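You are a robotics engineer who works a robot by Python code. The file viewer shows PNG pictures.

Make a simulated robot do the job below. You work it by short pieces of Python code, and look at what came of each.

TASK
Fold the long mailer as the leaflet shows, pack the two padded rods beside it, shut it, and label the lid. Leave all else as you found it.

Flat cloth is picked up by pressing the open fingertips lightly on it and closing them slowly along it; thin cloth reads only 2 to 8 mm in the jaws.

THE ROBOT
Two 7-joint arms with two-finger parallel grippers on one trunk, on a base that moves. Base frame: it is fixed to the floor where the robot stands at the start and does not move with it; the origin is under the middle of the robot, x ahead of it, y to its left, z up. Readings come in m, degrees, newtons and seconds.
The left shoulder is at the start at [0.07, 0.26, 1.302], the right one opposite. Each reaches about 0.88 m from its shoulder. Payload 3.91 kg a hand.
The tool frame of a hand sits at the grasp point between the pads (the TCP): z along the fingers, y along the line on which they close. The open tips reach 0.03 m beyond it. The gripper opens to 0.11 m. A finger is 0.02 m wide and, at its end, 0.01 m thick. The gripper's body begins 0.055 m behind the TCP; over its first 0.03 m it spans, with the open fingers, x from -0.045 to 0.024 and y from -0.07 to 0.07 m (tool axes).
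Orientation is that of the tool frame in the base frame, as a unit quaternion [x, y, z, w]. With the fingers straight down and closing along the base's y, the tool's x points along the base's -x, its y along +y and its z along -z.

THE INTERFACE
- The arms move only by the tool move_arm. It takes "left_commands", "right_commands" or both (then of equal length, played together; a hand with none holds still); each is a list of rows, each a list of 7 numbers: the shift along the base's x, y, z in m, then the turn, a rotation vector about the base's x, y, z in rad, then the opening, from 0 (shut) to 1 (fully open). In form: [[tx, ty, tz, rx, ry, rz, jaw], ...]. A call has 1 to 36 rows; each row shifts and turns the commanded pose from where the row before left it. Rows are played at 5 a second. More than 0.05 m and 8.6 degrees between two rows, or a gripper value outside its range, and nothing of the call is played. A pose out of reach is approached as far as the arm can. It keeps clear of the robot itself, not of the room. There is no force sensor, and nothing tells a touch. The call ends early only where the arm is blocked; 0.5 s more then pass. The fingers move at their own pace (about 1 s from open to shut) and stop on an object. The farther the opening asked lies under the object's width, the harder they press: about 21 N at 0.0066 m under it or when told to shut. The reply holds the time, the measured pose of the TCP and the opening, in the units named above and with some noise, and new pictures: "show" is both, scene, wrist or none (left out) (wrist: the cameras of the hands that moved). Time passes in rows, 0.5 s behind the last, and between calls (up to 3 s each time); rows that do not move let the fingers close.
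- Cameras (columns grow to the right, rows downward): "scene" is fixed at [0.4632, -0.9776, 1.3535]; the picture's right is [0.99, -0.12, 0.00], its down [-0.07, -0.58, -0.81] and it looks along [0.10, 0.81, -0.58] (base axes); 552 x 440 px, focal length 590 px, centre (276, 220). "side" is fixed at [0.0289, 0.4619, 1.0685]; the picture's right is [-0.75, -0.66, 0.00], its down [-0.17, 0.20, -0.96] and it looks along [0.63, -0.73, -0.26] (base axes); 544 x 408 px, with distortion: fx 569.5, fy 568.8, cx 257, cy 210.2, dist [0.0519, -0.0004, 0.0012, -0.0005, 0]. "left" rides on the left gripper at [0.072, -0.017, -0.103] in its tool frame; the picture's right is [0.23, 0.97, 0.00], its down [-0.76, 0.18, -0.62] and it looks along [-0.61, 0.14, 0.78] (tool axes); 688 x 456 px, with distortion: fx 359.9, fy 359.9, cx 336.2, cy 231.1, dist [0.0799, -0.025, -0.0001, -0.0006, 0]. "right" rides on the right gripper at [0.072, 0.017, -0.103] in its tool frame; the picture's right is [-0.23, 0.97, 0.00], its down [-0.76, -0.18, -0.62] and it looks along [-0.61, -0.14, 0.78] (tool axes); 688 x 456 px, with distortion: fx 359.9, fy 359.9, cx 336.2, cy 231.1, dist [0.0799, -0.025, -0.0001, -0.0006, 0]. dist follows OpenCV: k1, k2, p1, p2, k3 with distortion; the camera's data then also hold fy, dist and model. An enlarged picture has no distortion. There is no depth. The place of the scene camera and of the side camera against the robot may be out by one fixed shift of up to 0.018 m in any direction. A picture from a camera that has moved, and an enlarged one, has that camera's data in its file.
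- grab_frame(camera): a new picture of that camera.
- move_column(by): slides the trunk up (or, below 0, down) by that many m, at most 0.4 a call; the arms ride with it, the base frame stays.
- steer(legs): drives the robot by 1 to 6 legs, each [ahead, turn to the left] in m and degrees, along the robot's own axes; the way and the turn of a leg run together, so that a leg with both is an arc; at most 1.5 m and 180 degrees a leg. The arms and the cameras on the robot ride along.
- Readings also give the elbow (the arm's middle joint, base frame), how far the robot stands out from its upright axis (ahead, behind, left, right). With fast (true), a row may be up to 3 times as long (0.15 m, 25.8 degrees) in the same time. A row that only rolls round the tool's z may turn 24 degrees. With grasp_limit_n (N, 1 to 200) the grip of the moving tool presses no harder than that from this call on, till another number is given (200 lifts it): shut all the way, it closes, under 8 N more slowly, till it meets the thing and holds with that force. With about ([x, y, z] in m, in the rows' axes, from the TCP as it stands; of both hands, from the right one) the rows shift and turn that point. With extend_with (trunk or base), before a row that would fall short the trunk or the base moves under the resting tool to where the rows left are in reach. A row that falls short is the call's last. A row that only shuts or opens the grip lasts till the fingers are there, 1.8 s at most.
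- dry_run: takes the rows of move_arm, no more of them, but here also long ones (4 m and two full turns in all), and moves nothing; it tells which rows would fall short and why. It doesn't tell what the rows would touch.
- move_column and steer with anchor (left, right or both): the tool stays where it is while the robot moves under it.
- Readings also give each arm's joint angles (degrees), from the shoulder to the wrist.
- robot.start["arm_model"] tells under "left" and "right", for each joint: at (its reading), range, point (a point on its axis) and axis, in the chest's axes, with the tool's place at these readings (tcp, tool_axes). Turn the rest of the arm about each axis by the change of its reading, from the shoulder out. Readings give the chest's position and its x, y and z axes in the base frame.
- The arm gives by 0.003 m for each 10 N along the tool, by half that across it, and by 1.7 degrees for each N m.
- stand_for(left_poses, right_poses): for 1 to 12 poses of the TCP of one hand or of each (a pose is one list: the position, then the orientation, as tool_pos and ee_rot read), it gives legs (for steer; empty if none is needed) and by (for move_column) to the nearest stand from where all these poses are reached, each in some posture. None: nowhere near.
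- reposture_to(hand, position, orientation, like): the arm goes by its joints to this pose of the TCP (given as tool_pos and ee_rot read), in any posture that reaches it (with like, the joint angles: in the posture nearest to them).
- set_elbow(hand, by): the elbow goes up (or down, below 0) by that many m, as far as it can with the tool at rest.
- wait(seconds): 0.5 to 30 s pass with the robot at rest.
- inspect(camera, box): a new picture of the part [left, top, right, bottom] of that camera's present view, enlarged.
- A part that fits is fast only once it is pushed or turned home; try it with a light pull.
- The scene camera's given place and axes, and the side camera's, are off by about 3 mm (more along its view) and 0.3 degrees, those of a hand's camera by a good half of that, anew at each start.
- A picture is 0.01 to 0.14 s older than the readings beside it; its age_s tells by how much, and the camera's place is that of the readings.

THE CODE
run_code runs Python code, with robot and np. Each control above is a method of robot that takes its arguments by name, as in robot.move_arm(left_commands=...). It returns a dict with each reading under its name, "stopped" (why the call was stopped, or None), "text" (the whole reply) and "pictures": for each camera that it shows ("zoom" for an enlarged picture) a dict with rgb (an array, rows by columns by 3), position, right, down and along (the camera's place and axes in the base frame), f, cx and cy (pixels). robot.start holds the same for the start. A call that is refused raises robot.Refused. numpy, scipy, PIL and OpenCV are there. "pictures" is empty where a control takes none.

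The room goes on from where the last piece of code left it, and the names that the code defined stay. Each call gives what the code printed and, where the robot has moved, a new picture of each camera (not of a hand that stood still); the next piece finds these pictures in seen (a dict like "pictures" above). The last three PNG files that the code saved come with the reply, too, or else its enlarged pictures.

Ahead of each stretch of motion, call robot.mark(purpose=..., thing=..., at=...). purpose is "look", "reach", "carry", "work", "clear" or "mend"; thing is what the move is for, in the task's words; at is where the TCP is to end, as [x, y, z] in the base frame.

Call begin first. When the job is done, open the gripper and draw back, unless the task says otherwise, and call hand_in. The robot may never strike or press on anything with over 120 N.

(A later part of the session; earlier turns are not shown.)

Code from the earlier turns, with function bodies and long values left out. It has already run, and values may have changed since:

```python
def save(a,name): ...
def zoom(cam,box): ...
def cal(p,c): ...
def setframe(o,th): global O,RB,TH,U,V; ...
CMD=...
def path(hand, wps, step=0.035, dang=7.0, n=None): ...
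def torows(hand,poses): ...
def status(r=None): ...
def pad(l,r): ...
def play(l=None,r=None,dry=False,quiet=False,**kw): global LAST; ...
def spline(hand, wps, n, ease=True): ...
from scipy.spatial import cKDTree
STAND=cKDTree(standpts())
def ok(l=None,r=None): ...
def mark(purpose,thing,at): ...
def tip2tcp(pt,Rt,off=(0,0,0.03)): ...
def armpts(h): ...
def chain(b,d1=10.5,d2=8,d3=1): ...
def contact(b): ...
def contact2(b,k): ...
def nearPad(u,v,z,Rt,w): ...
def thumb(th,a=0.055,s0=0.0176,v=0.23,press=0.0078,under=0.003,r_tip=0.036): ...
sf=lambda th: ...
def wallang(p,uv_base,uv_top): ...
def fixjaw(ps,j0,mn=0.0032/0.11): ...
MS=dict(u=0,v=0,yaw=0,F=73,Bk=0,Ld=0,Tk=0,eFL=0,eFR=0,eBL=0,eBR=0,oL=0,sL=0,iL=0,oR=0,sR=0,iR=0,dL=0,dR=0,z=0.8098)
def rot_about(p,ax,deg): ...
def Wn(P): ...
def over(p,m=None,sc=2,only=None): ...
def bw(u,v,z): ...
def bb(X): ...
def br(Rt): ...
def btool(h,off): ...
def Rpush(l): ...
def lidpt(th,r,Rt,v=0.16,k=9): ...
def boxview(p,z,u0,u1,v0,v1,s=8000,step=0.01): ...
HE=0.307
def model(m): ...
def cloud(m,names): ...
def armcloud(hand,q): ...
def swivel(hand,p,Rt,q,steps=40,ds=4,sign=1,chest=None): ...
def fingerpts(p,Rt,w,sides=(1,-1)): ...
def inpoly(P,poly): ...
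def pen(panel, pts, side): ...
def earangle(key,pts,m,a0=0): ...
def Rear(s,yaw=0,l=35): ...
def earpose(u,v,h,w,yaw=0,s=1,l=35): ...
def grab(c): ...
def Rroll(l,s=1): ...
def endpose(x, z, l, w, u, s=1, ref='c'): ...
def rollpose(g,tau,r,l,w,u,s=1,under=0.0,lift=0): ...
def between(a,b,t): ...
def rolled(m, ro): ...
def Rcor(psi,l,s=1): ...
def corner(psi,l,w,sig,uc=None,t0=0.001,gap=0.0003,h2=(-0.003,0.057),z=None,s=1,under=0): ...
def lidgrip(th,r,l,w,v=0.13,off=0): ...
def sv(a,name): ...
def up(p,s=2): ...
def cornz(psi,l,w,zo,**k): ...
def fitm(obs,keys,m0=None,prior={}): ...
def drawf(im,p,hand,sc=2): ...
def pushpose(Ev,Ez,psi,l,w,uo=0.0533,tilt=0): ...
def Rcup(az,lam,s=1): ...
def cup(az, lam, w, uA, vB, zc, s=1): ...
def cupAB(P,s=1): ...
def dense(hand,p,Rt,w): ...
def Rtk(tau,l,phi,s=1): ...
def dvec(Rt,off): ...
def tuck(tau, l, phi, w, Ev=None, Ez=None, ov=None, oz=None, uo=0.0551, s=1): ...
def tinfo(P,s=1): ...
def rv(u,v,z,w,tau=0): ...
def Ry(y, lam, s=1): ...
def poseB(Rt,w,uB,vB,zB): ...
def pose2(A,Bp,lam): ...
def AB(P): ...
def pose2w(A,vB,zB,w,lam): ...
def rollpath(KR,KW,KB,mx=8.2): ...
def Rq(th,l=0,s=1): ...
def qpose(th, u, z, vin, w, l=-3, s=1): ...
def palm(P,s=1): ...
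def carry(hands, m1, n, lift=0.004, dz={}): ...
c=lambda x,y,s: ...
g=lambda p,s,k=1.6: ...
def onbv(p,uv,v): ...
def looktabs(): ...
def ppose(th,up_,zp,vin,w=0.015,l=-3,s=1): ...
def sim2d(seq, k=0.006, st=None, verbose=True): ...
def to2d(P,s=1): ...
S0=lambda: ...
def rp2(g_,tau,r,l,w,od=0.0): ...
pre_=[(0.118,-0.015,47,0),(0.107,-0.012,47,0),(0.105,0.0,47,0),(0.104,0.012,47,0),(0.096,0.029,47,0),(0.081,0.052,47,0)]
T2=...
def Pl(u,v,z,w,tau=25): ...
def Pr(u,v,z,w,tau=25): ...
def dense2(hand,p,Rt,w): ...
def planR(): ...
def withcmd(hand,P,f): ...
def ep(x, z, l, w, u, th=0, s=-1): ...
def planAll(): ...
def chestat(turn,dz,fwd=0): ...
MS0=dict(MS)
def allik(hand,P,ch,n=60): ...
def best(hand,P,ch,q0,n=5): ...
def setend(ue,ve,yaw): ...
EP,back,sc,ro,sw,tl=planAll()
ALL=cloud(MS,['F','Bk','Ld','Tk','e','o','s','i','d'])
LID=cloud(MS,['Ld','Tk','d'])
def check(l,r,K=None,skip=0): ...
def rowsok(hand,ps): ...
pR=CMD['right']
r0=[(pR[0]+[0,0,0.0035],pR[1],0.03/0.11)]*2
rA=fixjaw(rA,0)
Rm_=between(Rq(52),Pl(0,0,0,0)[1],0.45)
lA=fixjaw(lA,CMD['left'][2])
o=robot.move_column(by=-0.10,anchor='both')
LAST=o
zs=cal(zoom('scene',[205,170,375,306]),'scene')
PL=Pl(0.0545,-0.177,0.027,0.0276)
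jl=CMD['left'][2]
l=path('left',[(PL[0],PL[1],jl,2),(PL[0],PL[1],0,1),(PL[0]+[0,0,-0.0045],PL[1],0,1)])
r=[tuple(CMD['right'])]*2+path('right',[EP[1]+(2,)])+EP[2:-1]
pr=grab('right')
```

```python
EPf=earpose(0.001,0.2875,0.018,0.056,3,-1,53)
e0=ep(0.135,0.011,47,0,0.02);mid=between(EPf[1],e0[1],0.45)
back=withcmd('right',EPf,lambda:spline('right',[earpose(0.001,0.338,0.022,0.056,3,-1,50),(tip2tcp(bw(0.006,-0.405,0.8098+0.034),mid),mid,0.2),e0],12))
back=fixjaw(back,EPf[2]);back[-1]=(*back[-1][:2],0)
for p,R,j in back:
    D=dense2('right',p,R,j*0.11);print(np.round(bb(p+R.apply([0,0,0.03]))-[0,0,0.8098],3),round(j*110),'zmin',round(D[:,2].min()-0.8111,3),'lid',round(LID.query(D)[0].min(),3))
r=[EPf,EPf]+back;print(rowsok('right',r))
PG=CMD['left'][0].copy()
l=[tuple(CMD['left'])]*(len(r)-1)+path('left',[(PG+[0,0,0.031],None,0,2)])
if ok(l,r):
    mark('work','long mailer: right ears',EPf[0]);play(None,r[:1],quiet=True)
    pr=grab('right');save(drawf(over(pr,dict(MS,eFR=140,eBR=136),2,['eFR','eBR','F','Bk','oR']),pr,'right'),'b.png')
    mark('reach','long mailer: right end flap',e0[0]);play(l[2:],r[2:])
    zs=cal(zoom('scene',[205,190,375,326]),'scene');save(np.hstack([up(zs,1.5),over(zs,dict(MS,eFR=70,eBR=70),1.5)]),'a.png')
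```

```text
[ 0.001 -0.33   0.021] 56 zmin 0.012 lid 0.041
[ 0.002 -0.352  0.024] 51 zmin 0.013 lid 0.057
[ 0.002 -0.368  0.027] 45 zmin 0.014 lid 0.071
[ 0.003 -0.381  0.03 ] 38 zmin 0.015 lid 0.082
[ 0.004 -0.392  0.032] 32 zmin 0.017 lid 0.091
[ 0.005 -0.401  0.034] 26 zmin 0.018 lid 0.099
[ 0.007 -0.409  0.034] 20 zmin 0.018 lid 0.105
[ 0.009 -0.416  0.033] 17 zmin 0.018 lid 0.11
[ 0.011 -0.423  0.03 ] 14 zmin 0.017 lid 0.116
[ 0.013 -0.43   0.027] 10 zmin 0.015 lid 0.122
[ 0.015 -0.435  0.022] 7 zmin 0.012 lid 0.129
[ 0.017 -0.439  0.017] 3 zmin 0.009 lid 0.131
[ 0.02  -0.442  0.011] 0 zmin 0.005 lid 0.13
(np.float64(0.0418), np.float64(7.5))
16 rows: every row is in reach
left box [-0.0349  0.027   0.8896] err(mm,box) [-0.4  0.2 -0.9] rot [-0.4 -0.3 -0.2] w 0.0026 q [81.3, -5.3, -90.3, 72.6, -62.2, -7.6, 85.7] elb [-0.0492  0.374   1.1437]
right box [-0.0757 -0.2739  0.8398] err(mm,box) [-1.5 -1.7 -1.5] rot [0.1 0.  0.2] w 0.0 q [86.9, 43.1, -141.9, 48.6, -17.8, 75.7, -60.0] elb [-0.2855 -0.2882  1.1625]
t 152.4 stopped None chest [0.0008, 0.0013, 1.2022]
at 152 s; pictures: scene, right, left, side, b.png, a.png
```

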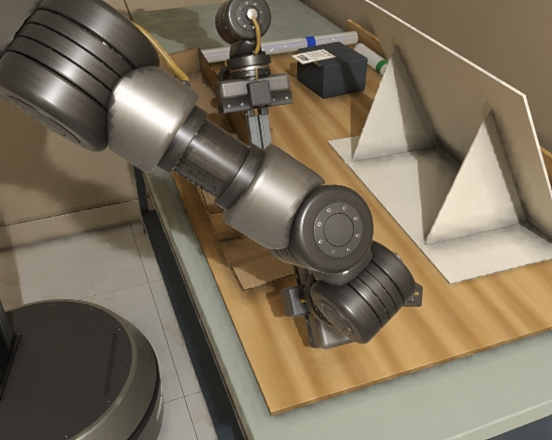

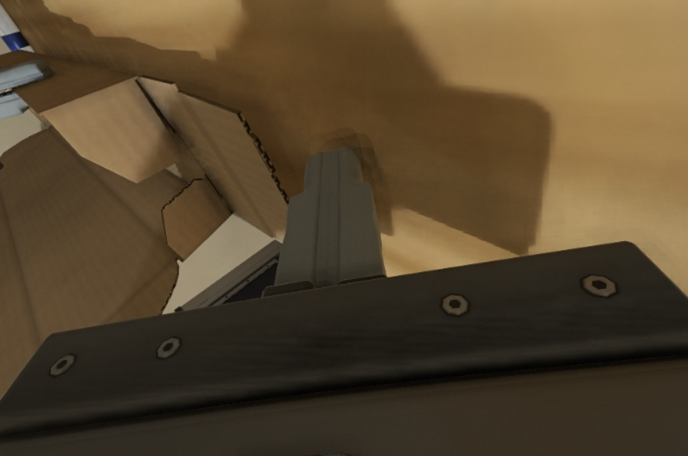

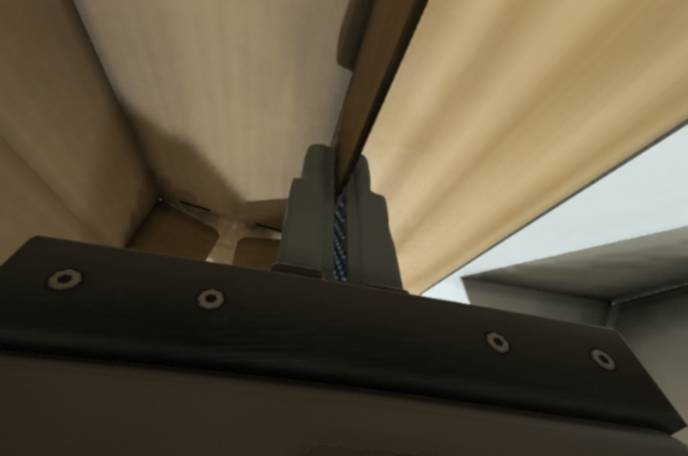

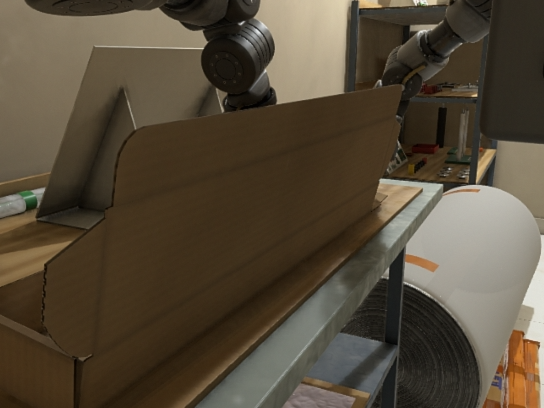

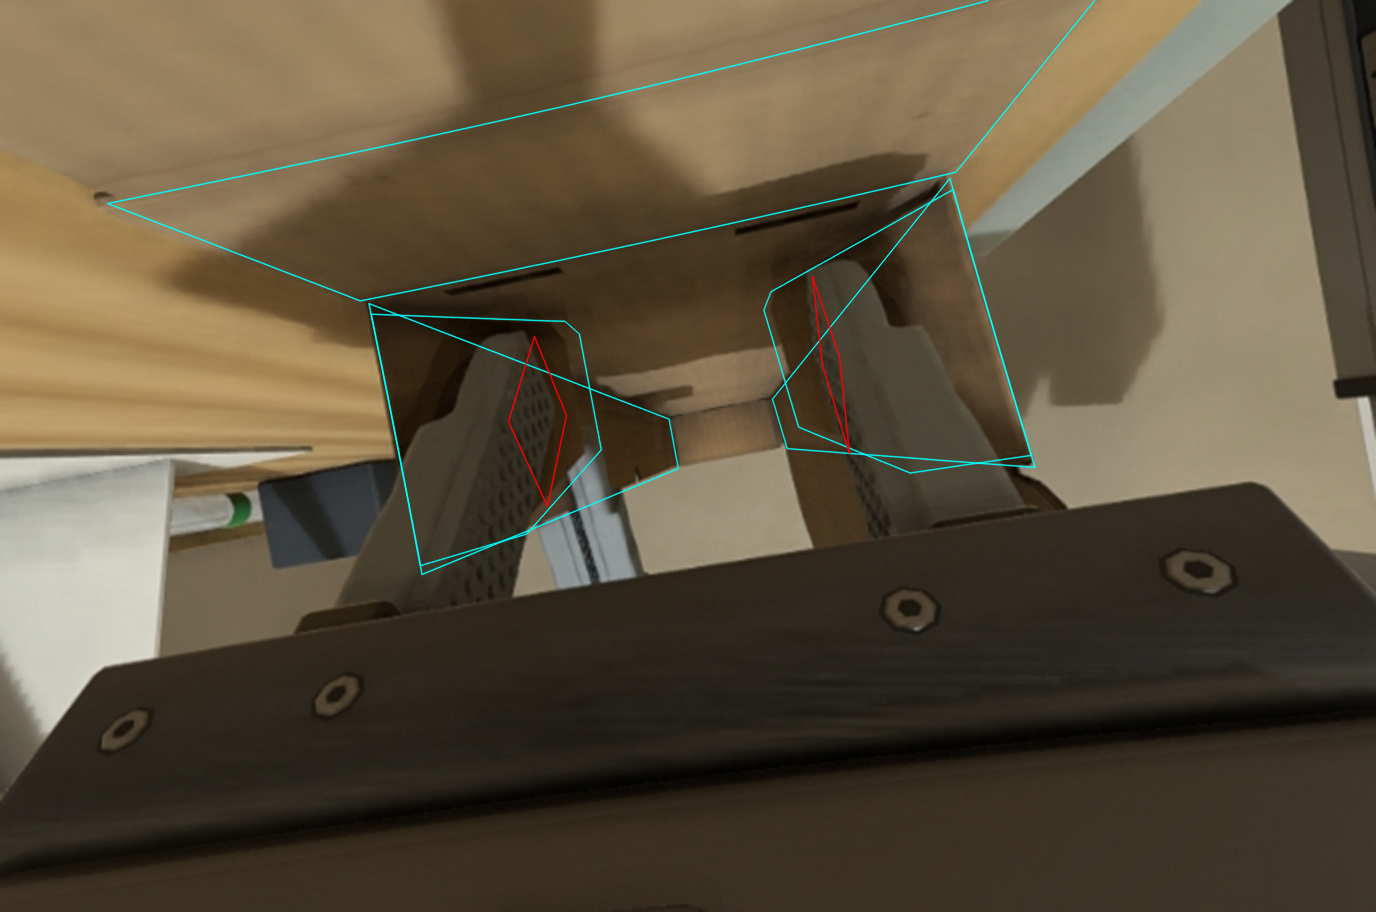

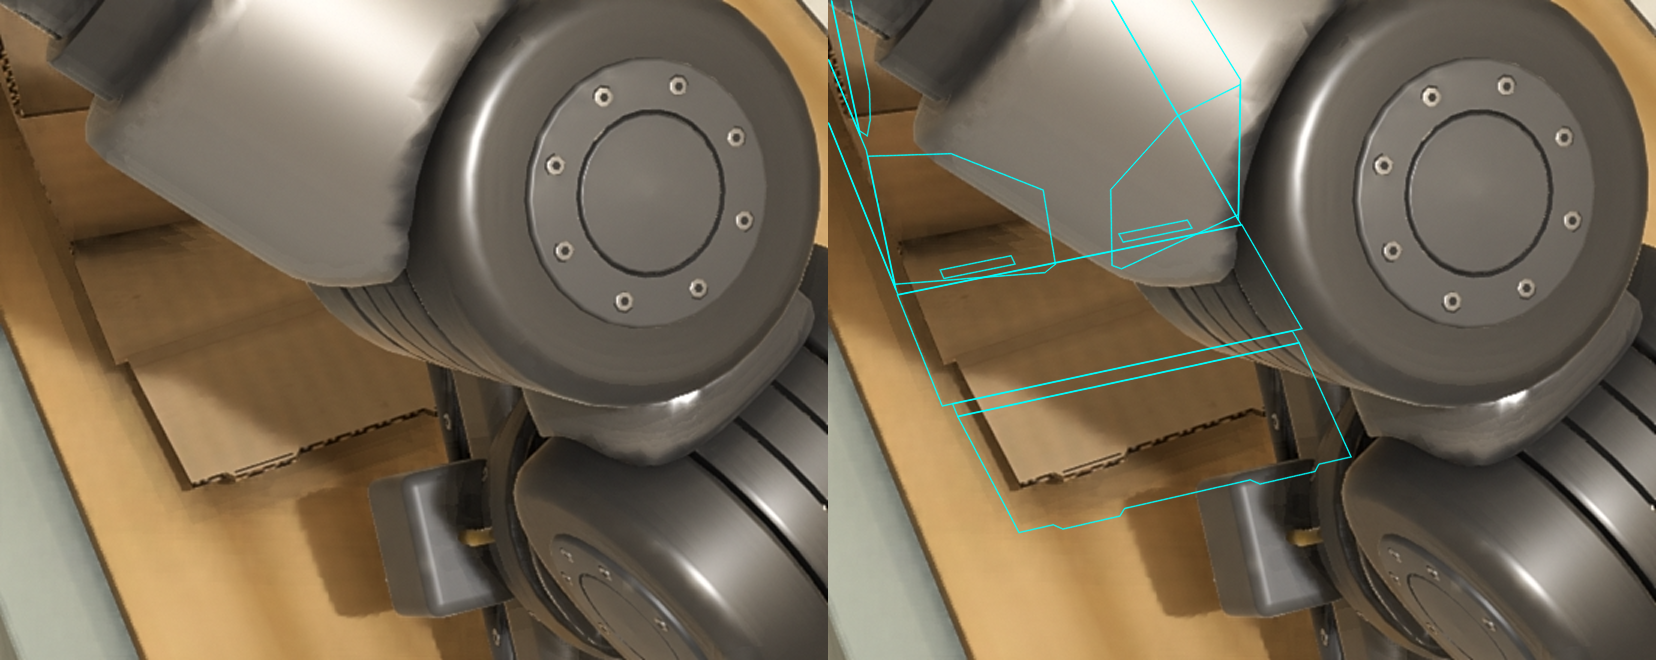

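```python
pr=grab('right');zr=zoom('right',[120,60,340,206]);save(up(zr,1.5),'b.png')
m=dict(MS,roll=-8,pitch=-1,z=0.825,eFR=70,eBR=70,F=82)
obs=[(pr,(240,113),'iR',2),(zs,c(192,488,1.5),'iR',11),(zs,c(116,363,1.5),'oR',3),(pr,(178,88),'oR',2),(pr,(138,77),'oR',1)]
f_=fitm(obs,['u','v','z','yaw','roll','pitch'],m,prior=dict(yaw=0.5,pitch=0.3));m.update(f_)
M_=model(m);print(np.round([bb(x)-[0,0,0.8098] for x in Wn(M_['iR'])[2:]],4))
save(drawf(over(pr,m,2,['eFR','eBR','F','oR','iR']),pr,'right'),'a.png')
```

```text
{'u': -0.0837, 'v': 0.1932, 'z': 0.833, 'yaw': -1.2538, 'roll': -8.4627, 'pitch': 0.2519} res [0.7 0.2 0.2 1.4 0.7]
[[ 0.0478 -0.4147  0.0284]
 [ 0.0384 -0.4146  0.027 ]
 [ 0.0364 -0.417   0.0267]
 [ 0.0206 -0.4169  0.0243]
 [ 0.0186 -0.4145  0.024 ]
 [-0.017  -0.4144  0.0187]
 [-0.019  -0.4168  0.0184]
 [-0.0348 -0.4167  0.0161]
 [-0.0368 -0.4143  0.0158]
 [-0.0462 -0.4142  0.0144]]
at 152 s; pictures: b.png, a.png
```

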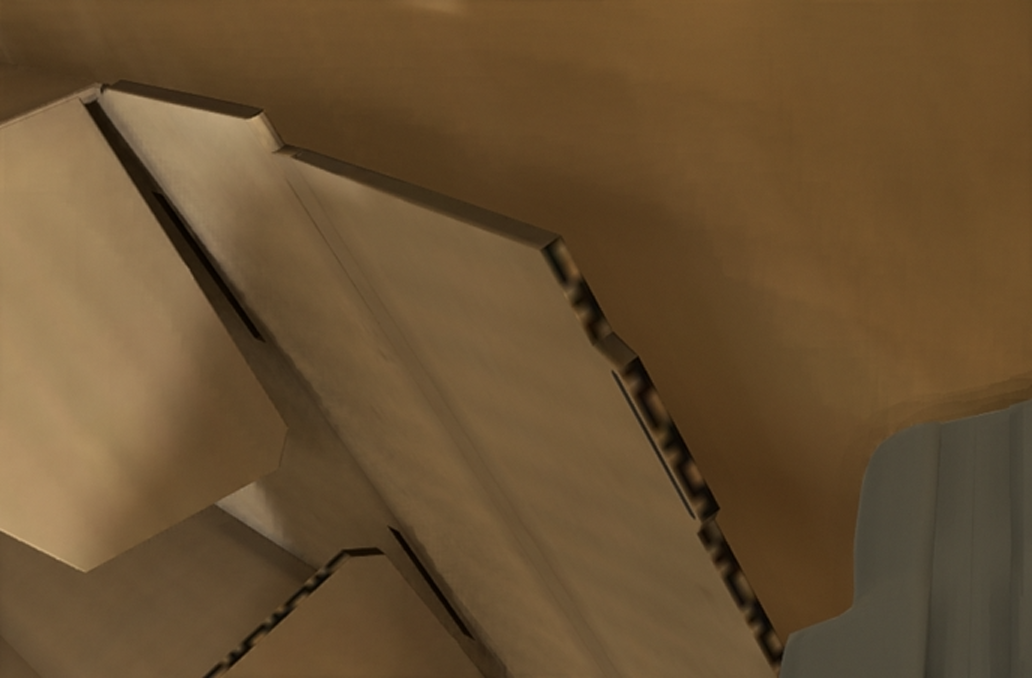

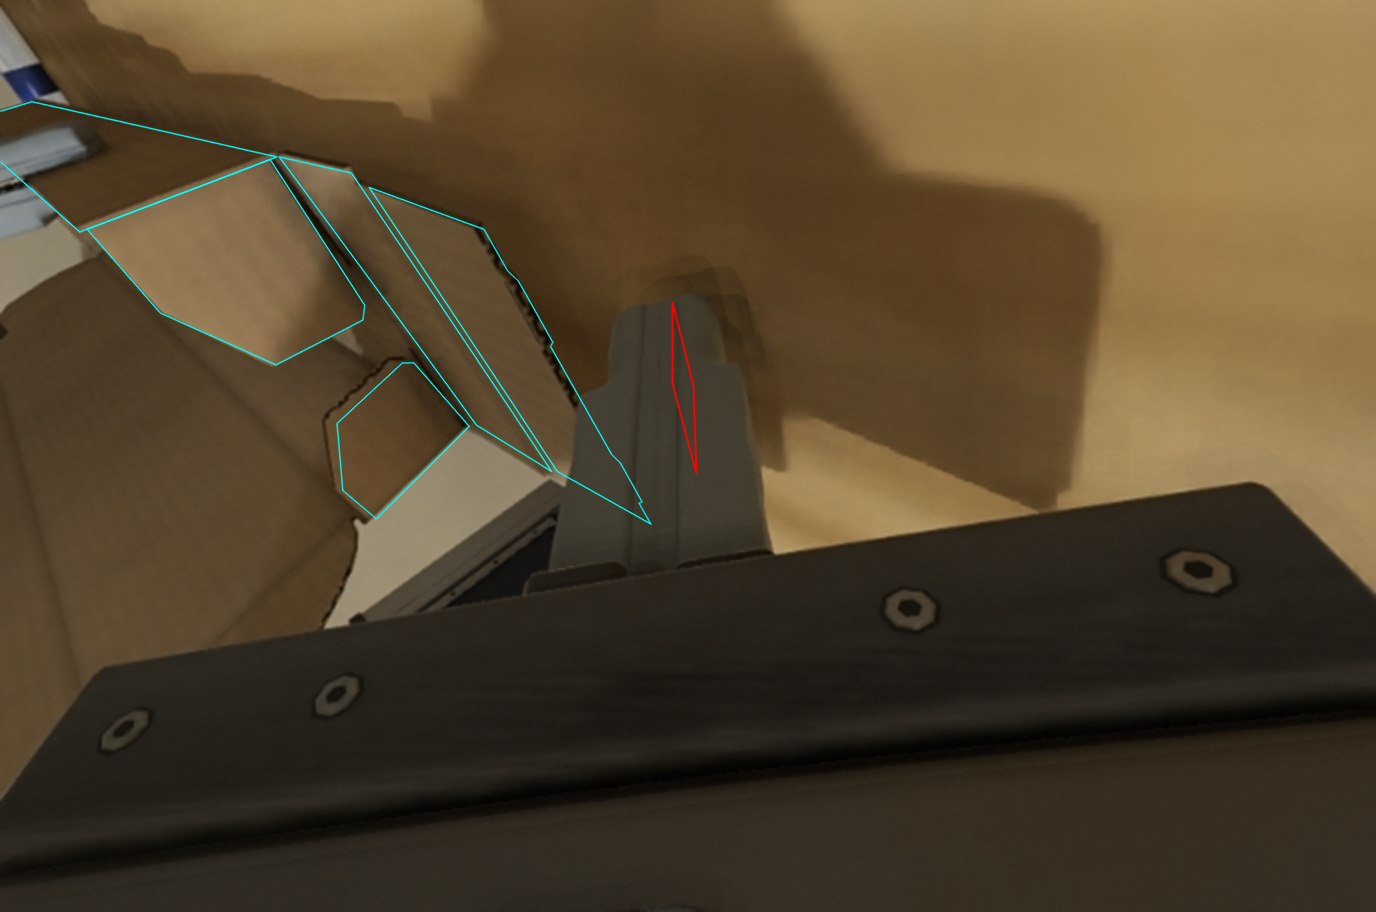

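```python
MS.update(v=0.1927,eFR=70,eBR=70)
OFFR=RB.apply([0.0015,0.0015,0.0013])
off=lambda ps:[(p+OFFR,R,j) for p,R,j in ps]
r=off([ep(x,z,l,w,0.026) for x,z,l,w in[(0.119,0.0105,47,0),(0.107,0.011,47,0),(0.103,0.026,47,0),(0.096,0.042,47,0),(0.081,0.062,47,0),(0.060,0.073,47,0),(0.049,0.069,47,0.012),(0.040,0.063,46,0.028),(0.031,0.053,45,0.040),(0.017,0.045,44,0.046)]])
l=[(PG+[0,0,0.0045+h],CMD['left'][1],0) for h in(0.0265,0.0265,0.022,0.017,0.014,0.011,0.005,0.0,-0.0045,-0.0045)]
print(rowsok('right',r))
mark('work','long mailer: right end wall up',r[-1][0])
if ok(l,r): play(l,r)
m=dict(MS,oR=69,sR=42,iR=36,eFR=88,eBR=86)
pr=grab('right');pl=grab('left');save(drawf(over(pr,m,2,['eFR','F','oR','sR','iR']),pr,'right'),'a.png');zl=zoom('left',[100,130,340,289]);save(np.hstack([g(zl,1.2),over(zl,m,1.2,['eFR','eBR','oR','slotR','iR'])]),'b.png')
```

```text
(np.float64(0.025), np.float64(1.0))
10 rows: every row is in reach
left box [-0.036   0.0258  0.864 ] err(mm,box) [-1.5 -1.   4.5] rot [-0.1  0.3 -0.1] w 0.0026 q [78.9, -5.8, -92.7, 70.1, -59.4, -7.7, 83.5] elb [-0.0576  0.3692  1.1315]
right box [-0.0664 -0.135   0.8934] err(mm,box) [-2.  -0.5 -0.3] rot [ 0.2 -0.1 -0.1] w 0.0452 q [94.0, 48.2, -122.1, 81.6, -38.7, 46.2, -56.4] elb [-0.3061 -0.309   1.2077]
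t 154.8 stopped None chest [-0.0001, -0.0008, 1.203]
at 155 s; pictures: scene, right, left, side, a.png, b.png
```

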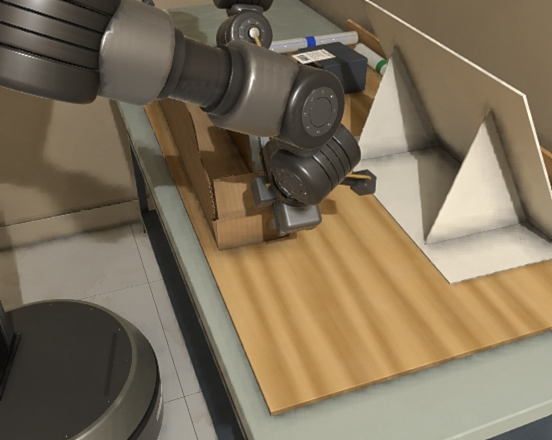

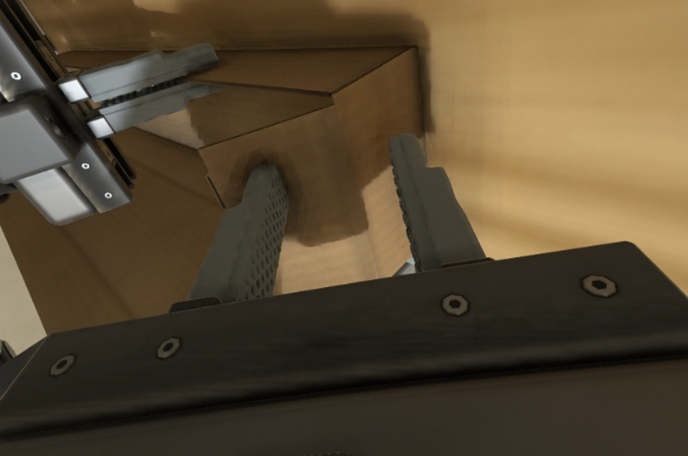

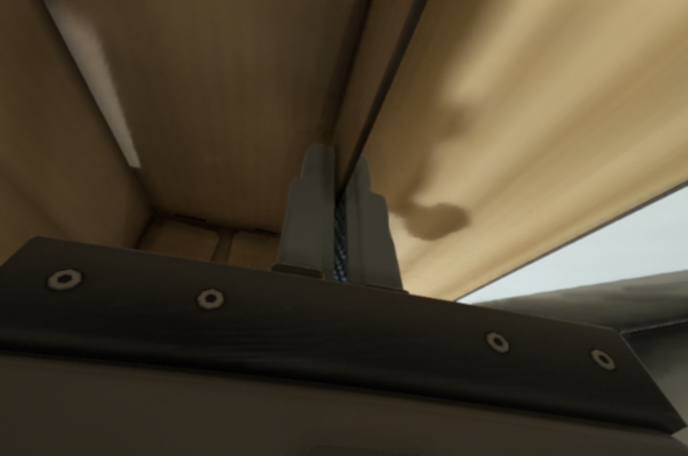

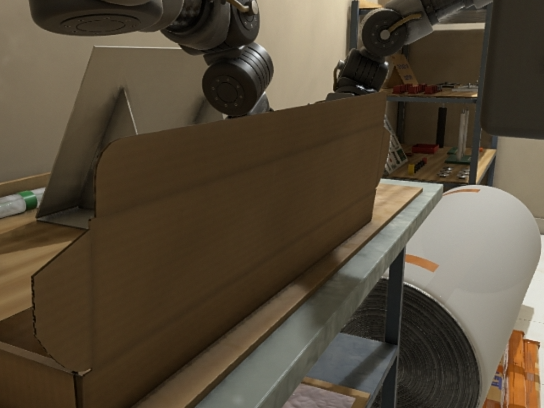

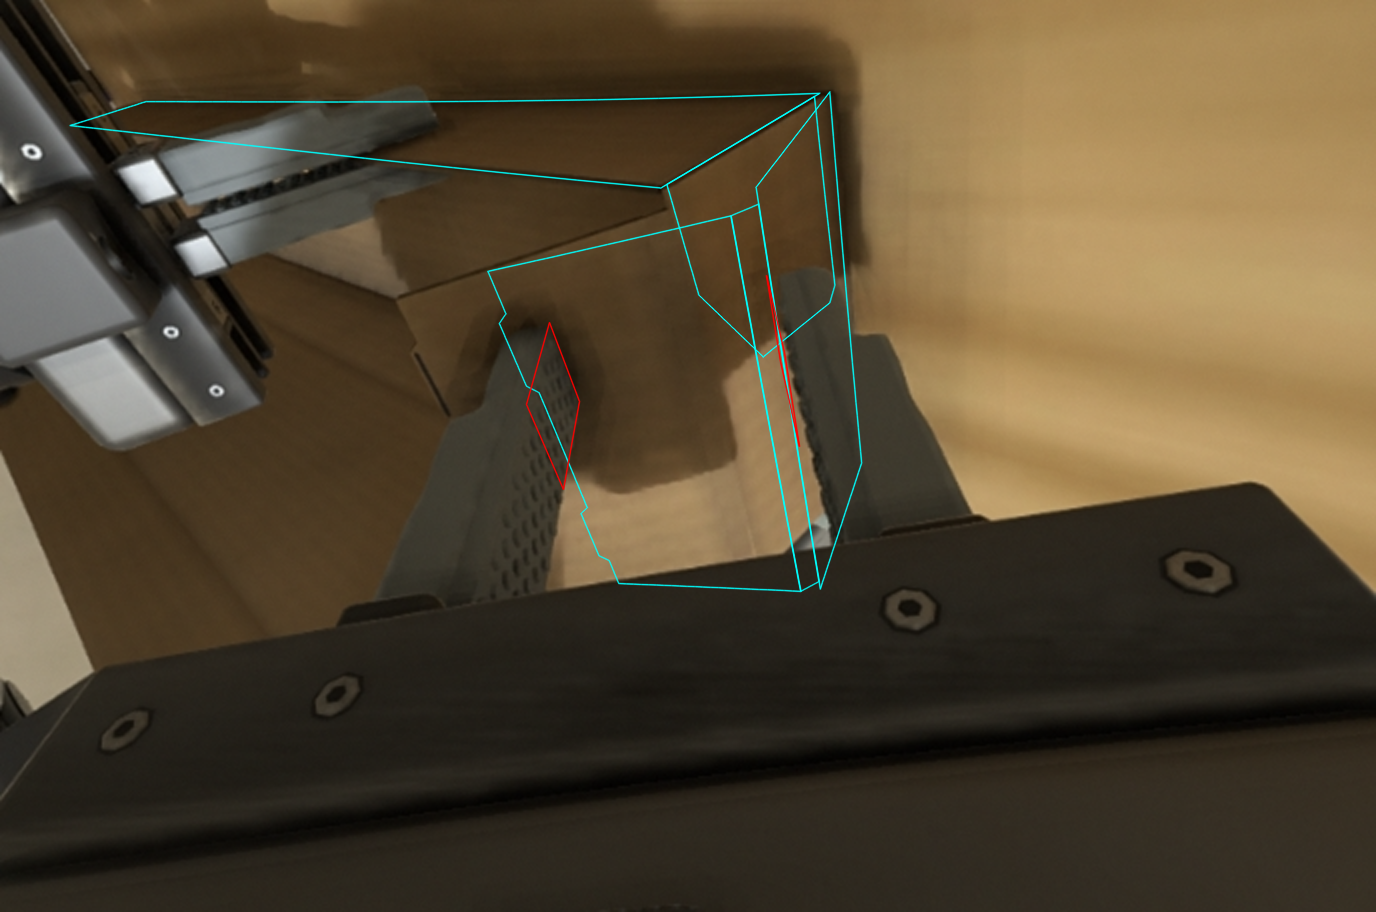

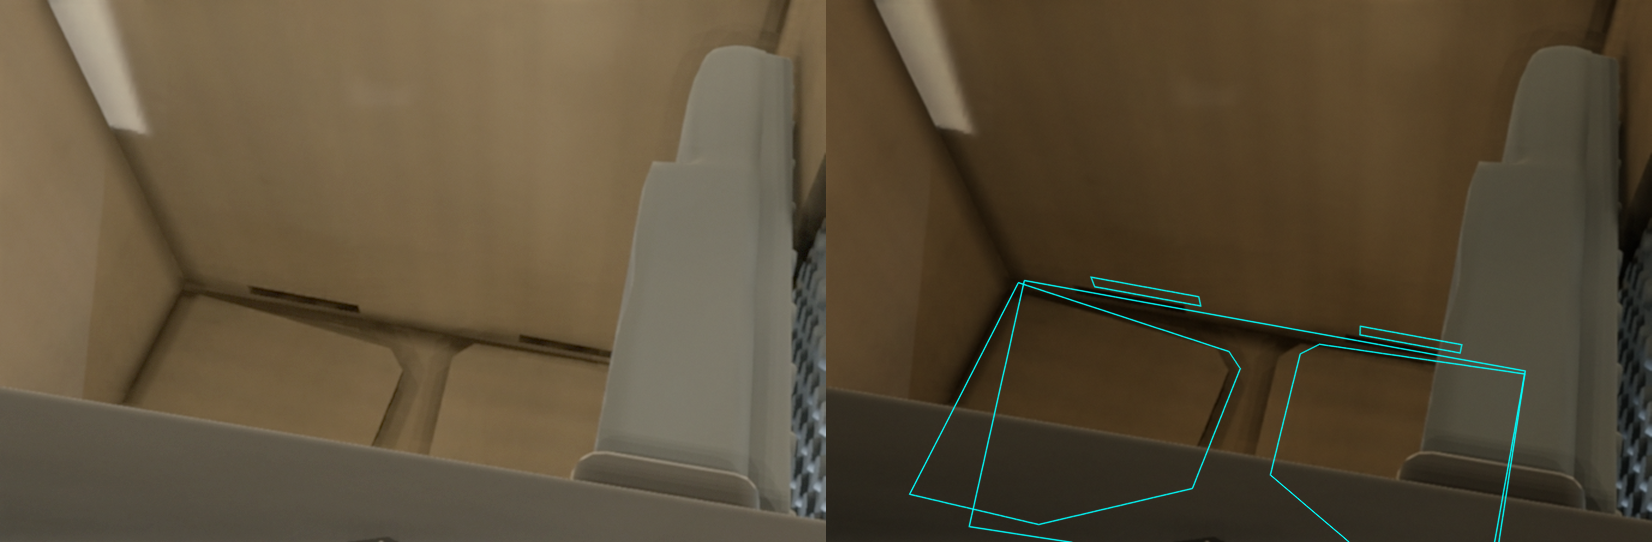

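```python
zr=zoom('right',[180,30,440,202]);zs=cal(zoom('scene',[195,160,315,256]),'scene')
m=dict(MS,oR=88,sR=25,iR=22,eFR=90,eBR=90)
save(np.hstack([g(zr,1.2,1.8),over(zr,m,1.2,['F','oR','sR','iR'])]),'a.png');save(np.hstack([g(zs,1.5,1.3),over(zs,m,1.5,['Bk','oR','sR','iR'])]),'b.png')
```

```text
at 155 s; pictures: a.png, b.png
```

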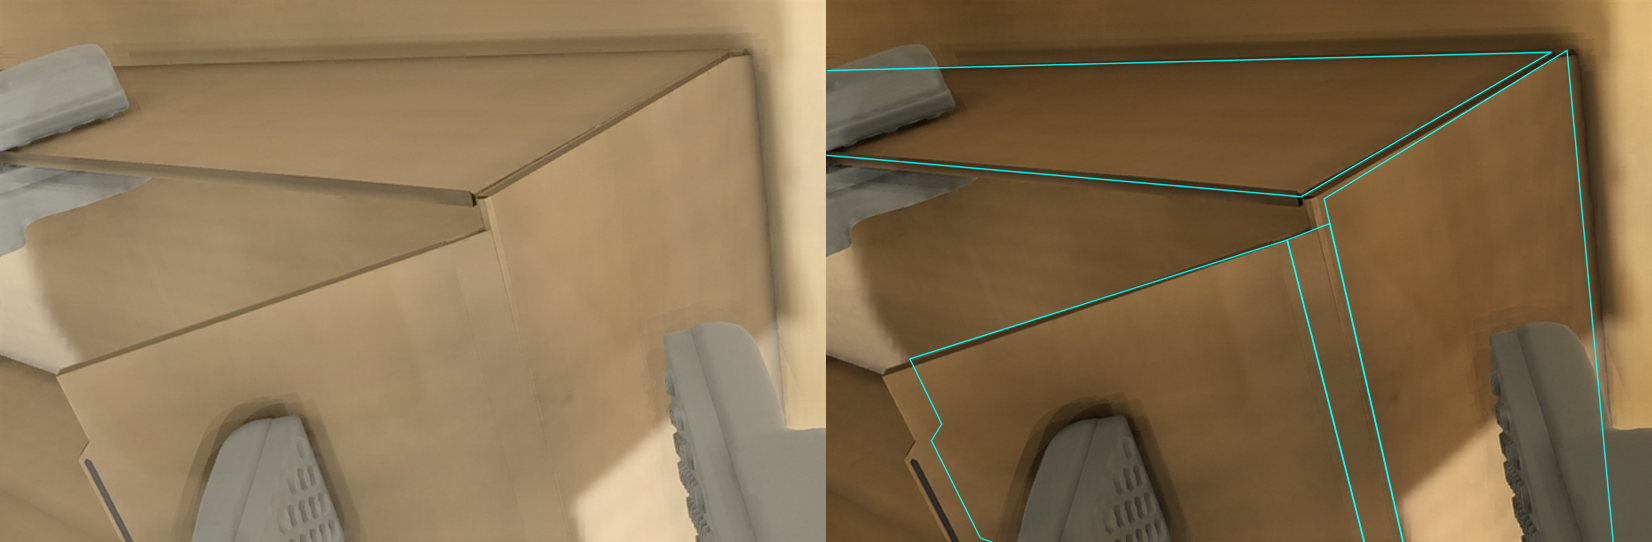

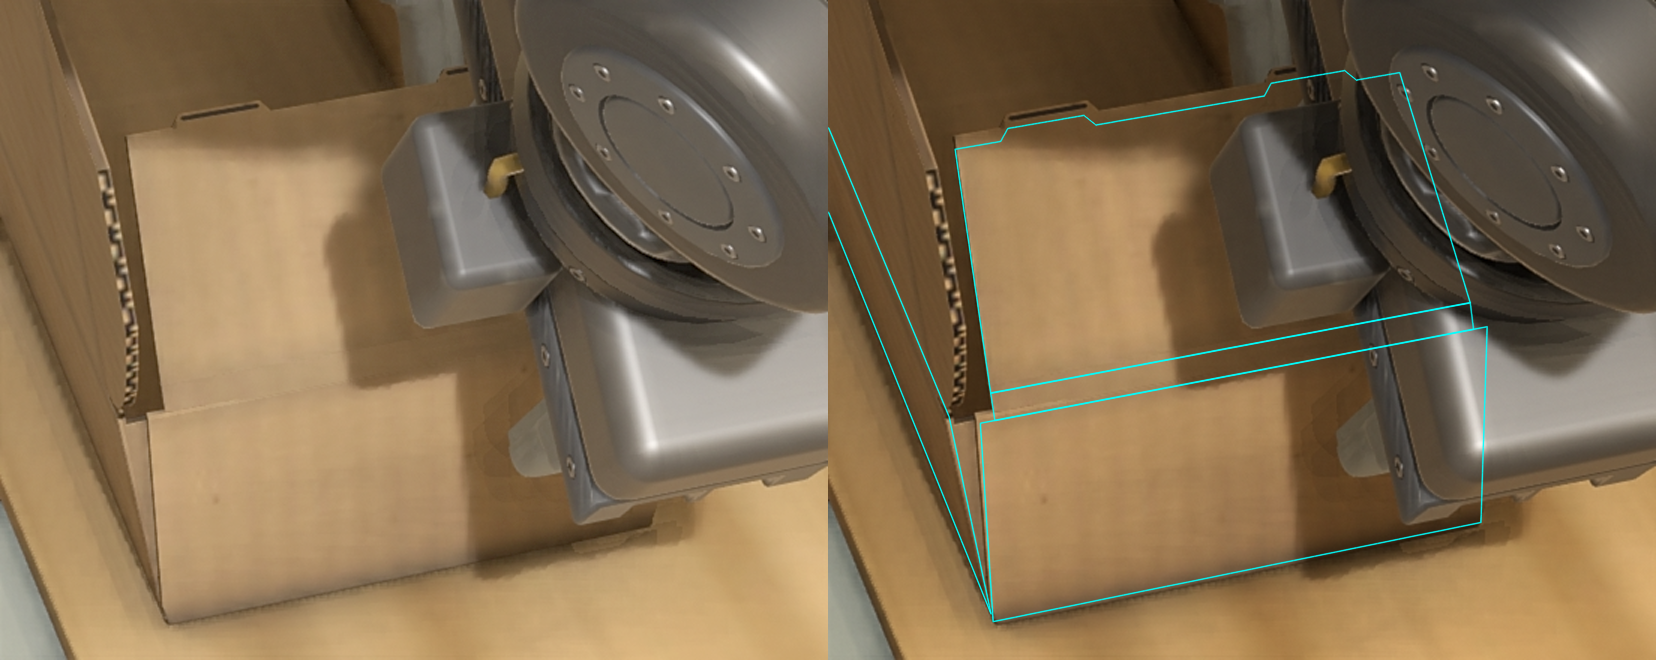

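```python
MS.update(oR=91,eFR=90,eBR=90);OFFR=RB.apply([0.0018,0.0008,0.0005])
tb=[(0.008,0.045,37,0.046,0.025),(0.001,0.044,29,0.046,0.024),(0.0,0.043,21,0.046,0.023),(0.0,0.042,13,0.042,0.022),(0.0,0.041,5,0.042,0.021),(0.0,0.038,-1,0.038,0.02),(0.0003,0.033,-3,0.034,0.02),(0.0008,0.028,-3,0.030,0.02),(0.0012,0.024,-3,0.025,0.02)]
r=off([ep(*a) for a in tb]);print(rowsok('right',r))
sim2d(pre_+[rp2(*a) for a in T2[:5]]+[a[:4] for a in tb],k=0.009,st=dict(x=np.array([0.,0,0,0]),mx=np.zeros(3)))
check(None,r,LID)
mark('work','long mailer: roll the right inner wall over',r[-1][0])
if ok(None,r): play(None,r)
zr=zoom('right',[230,60,450,206]);zl=zoom('left',[120,150,320,283]);m=dict(MS,sR=78,iR=75)
save(np.hstack([g(zr,1.2,1.8),over(zr,m,1.2,['F','oR','sR','iR'])]),'a.png');save(np.hstack([g(zl,1.2,1.8),over(zl,m,1.2,['slotR','iR'])]),'b.png')
```

```text
(np.float64(0.0129), np.float64(8.0))
[118 -15  47   0] g,s,i [0 0 0] tau 0 dx 0.0 {}
[107 -12  47   0] g,s,i [2 1 1] tau 2 dx 0.1 {}
[105   0  47   0] g,s,i [6 4 3] tau 7 dx 0.1 {'A': (1, 'h3')}
[104  12  47   0] g,s,i [10  6  5] tau 11 dx 0.2 {'A': (1, 'h3')}
[96 29 47  0] g,s,i [18  8  7] tau 15 dx 0.3 {'A': (1, 'h3')}
[81 52 47  0] g,s,i [31 10  9] tau 19 dx 0.4 {'A': (2, 'i42')}
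[60 65 47  0] g,s,i [43 13 11] tau 24 dx 0.7 {'A': (3, 'i38')}
[49 65 47 12] g,s,i [53 18 14] tau 33 dx 0.9 {'A': (3, 'i37')}
[40 63 46 28] g,s,i [60 26 21] tau 47 dx 1.1 {'A': (4, 'i38')}
[32 52 45 40] g,s,i [61 37 32] tau 69 dx 1.1 {'A': (5, 'i41')}
[17 45 44 46] g,s,i [69 42 36] tau 78 dx 1.2 {'A': (5, 'i38'), 'B': (1, 'o48')}
[ 8 45 37 46] g,s,i [80 41 35] tau 76 dx 1.3 {'A': (5, 'i37'), 'B': (2, 'o46')}
[ 1 44 29 46] g,s,i [89 42 36] tau 78 dx 1.3 {'A': (6, 'i37'), 'B': (3, 'o44')}
[ 0 43 21 46] g,s,i [90 47 40] tau 87 dx 1.2 {'A': (6, 'i38'), 'B': (4, 'o43')}
[ 0 42 13 42] g,s,i [90 53 46] tau 99 dx 1.2 {'A': (7, 'i35'), 'B': (5, 'o42')}
[ 0 41  5 42] g,s,i [90 58 51] tau 109 dx 1.2 {'A': (7, 'i37'), 'B': (6, 'o41')}
[ 0 38 -1 38] g,s,i [90 64 57] tau 121 dx 1.2 {'A': (8, 'i36'), 'B': (8, 'h1'), 'S': (2, '')}
[ 0 33 -3 34] g,s,i [90 69 64] tau 133 dx 1.7 {'A': (9, 'i35'), 'B': (12, 'h1'), 'S': (4, '')}
[ 1 28 -3 30] g,s,i [90 74 69] tau 143 dx 1.4 {'A': (10, 'i35'), 'B': (12, 'h1'), 'S': (4, '')}
[ 1 24 -3 25] g,s,i [90 79 75] tau 153 dx 1.2 {'A': (10, 'i35'), 'B': (13, 'h1'), 'S': (3, '')}
1 L [ 0.055 -0.178  0.023] box 0.047 stand 0.13 | R [ 0.027 -0.296  0.059] box 0.049 stand 0.14 | hands 0.097
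2 L [ 0.055 -0.178  0.023] box 0.047 stand 0.13 | R [ 0.026 -0.287  0.056] box 0.048 stand 0.15 | hands 0.085
3 L [ 0.055 -0.178  0.023] box 0.047 stand 0.13 | R [ 0.025 -0.285  0.052] box 0.046 stand 0.15 | hands 0.077
4 L [ 0.055 -0.178  0.023] box 0.047 stand 0.13 | R [ 0.024 -0.286  0.047] box 0.046 stand 0.15 | hands 0.061
5 L [ 0.055 -0.178  0.023] box 0.047 stand 0.13 | R [ 0.023 -0.285  0.043] box 0.045 stand 0.15 | hands 0.044
6 L [ 0.055 -0.178  0.023] box 0.047 stand 0.13 | R [ 0.022 -0.287  0.038] box 0.043 stand 0.15 | hands 0.034
7 L [ 0.055 -0.178  0.023] box 0.047 stand 0.13 | R [ 0.022 -0.289  0.033] box 0.043 stand 0.16 | hands 0.033
8 L [ 0.055 -0.178  0.023] box 0.047 stand 0.13 | R [ 0.022 -0.292  0.028] box 0.042 stand 0.16 | hands 0.035
9 L [ 0.055 -0.178  0.023] box 0.047 stand 0.13 | R [ 0.022 -0.295  0.024] box 0.042 stand 0.16 | hands 0.038
9 rows: every row is in reach
left box [-0.0362  0.0261  0.864 ] err(mm,box) [-1.7 -0.7  4.5] rot [-0.1  0.3 -0.1] w 0.0026 q [78.9, -5.8, -92.7, 70.0, -59.4, -7.7, 83.5] elb [-0.0576  0.3692  1.1315]
right box [-0.0719 -0.1022  0.8652] err(mm,box) [-2.5 -1.3  1.6] rot [-0.2 -0.1 -0.1] w 0.0263 q [101.7, 29.4, -127.6, 99.9, -59.7, 3.1, -33.6] elb [-0.2212 -0.2227  1.255 ]
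t 157.1 stopped None chest [-0.0006, -0.0007, 1.2029]
at 157 s; pictures: scene, right, side, a.png, b.png
```

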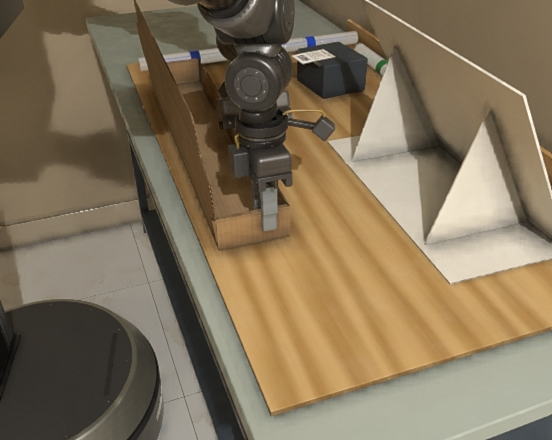

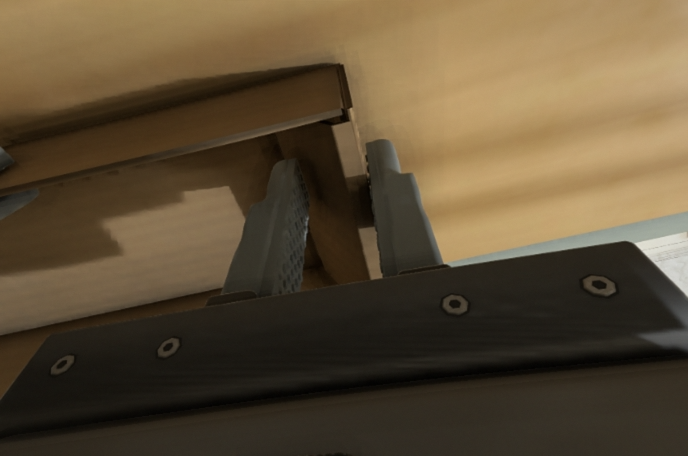

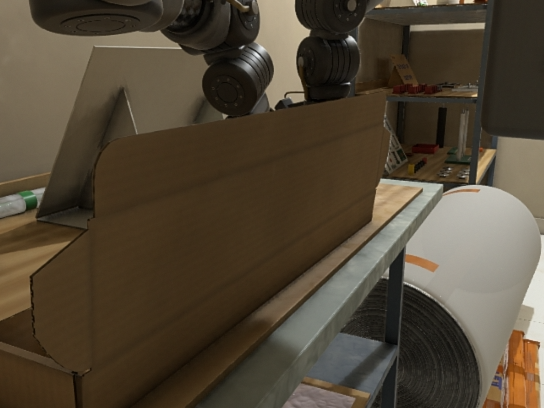

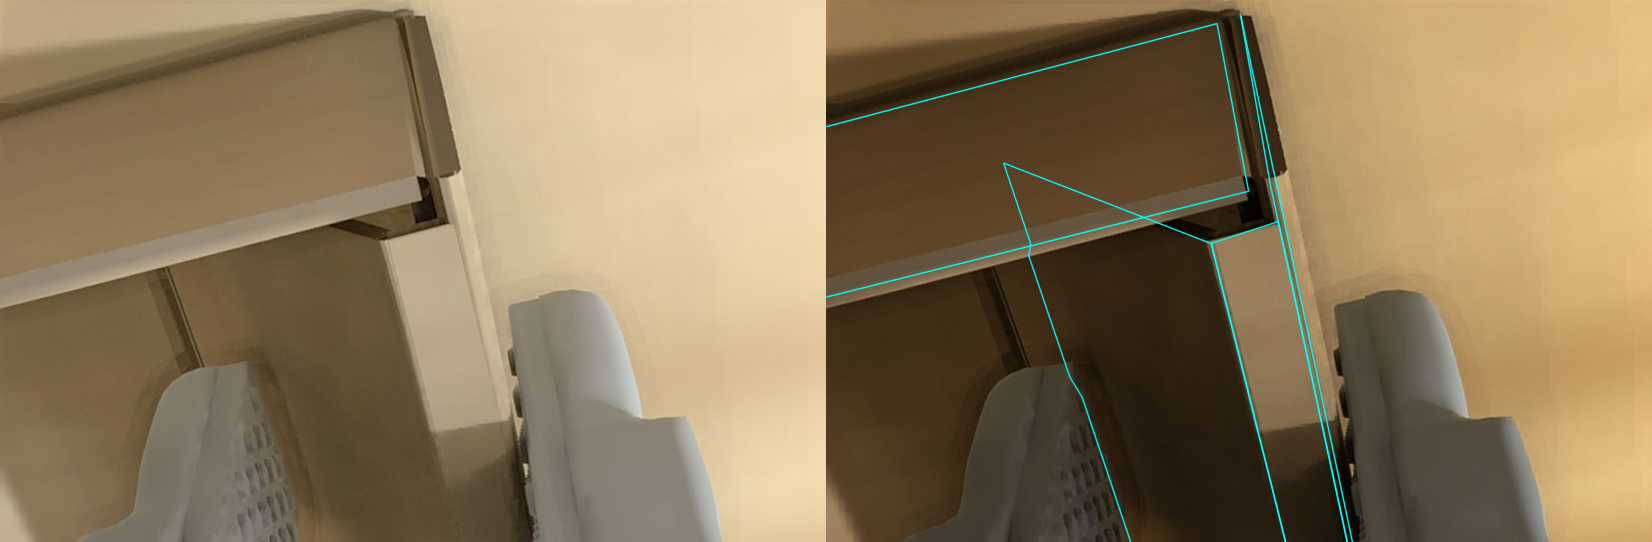

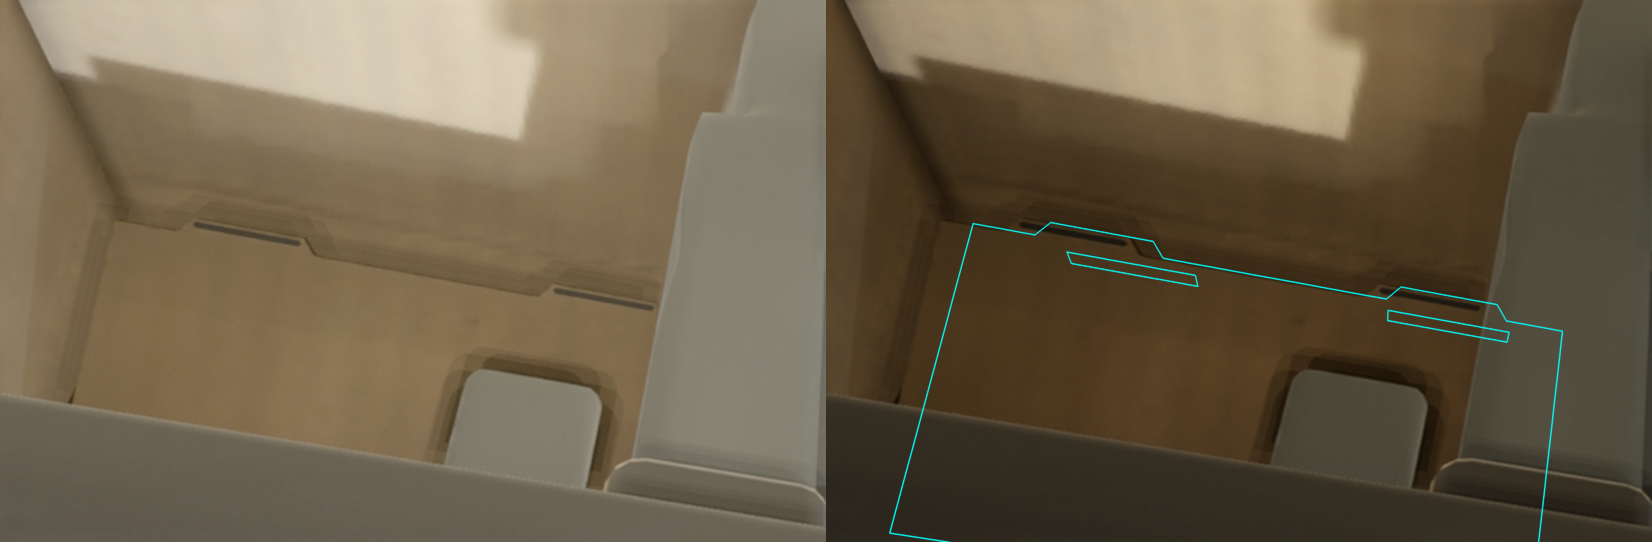

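```python
tb=[(0.0015,0.020,-3,0.019,0.02),(0.0045,0.017,-3,0.015,0.02),(0.008,0.015,-3,0.015,0.02),(0.0105,0.013,-3,0.015,0.02),(0.0115,0.011,-3,0.015,0.02)]
r=off([ep(*a) for a in tb])
mark('work','long mailer: press the right inner wall out against the ears',r[-1][0])
play(None,r)
def lookR():
    zr=zoom('right',[280,55,400,135]);zl=zoom('left',[140,180,290,280]);z1=zoom('left',[170,203,220,236]);z2=zoom('left',[240,214,290,247])
    save(np.hstack([g(zr,1.2,1.8)[:540],g(zl,1.2,1.8)[:540]]),'a.png');save(np.hstack([g(z1,1.2,2)[:540],g(z2,1.2,2)[:540]]),'b.png')
    w=LAST['right_gripper_width'];print([np.round((btool('right',[0,k*w/2,0.03])+[0,HE,-0.8098])*[1,-1,1],4) for k in(1,-1)])
lookR()
```

```text
left box [-0.0367  0.0273  0.8623] err(mm,box) [-2.1  0.5  2.8] rot [-0.1 -0.1 -0.2] w 0.0026 q [79.2, -6.1, -92.7, 69.9, -59.6, -7.7, 83.7] elb [-0.057   0.3687  1.1276]
right box [-0.0709 -0.1089  0.8591] err(mm,box) [-1.2  7.3  8.2] rot [ 1.  -0.4  0.4] w 0.0182 q [99.1, 32.2, -123.5, 98.5, -61.9, 2.1, -37.2] elb [-0.2286 -0.2359  1.2382]
t 158.7 stopped None chest [-0.0023, 0.0021, 1.2007]
[array([0.0207, 0.0044, 0.0196]), array([ 0.0206, -0.0138,  0.019 ])]
at 159 s; pictures: scene, right, side, a.png, b.png
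```

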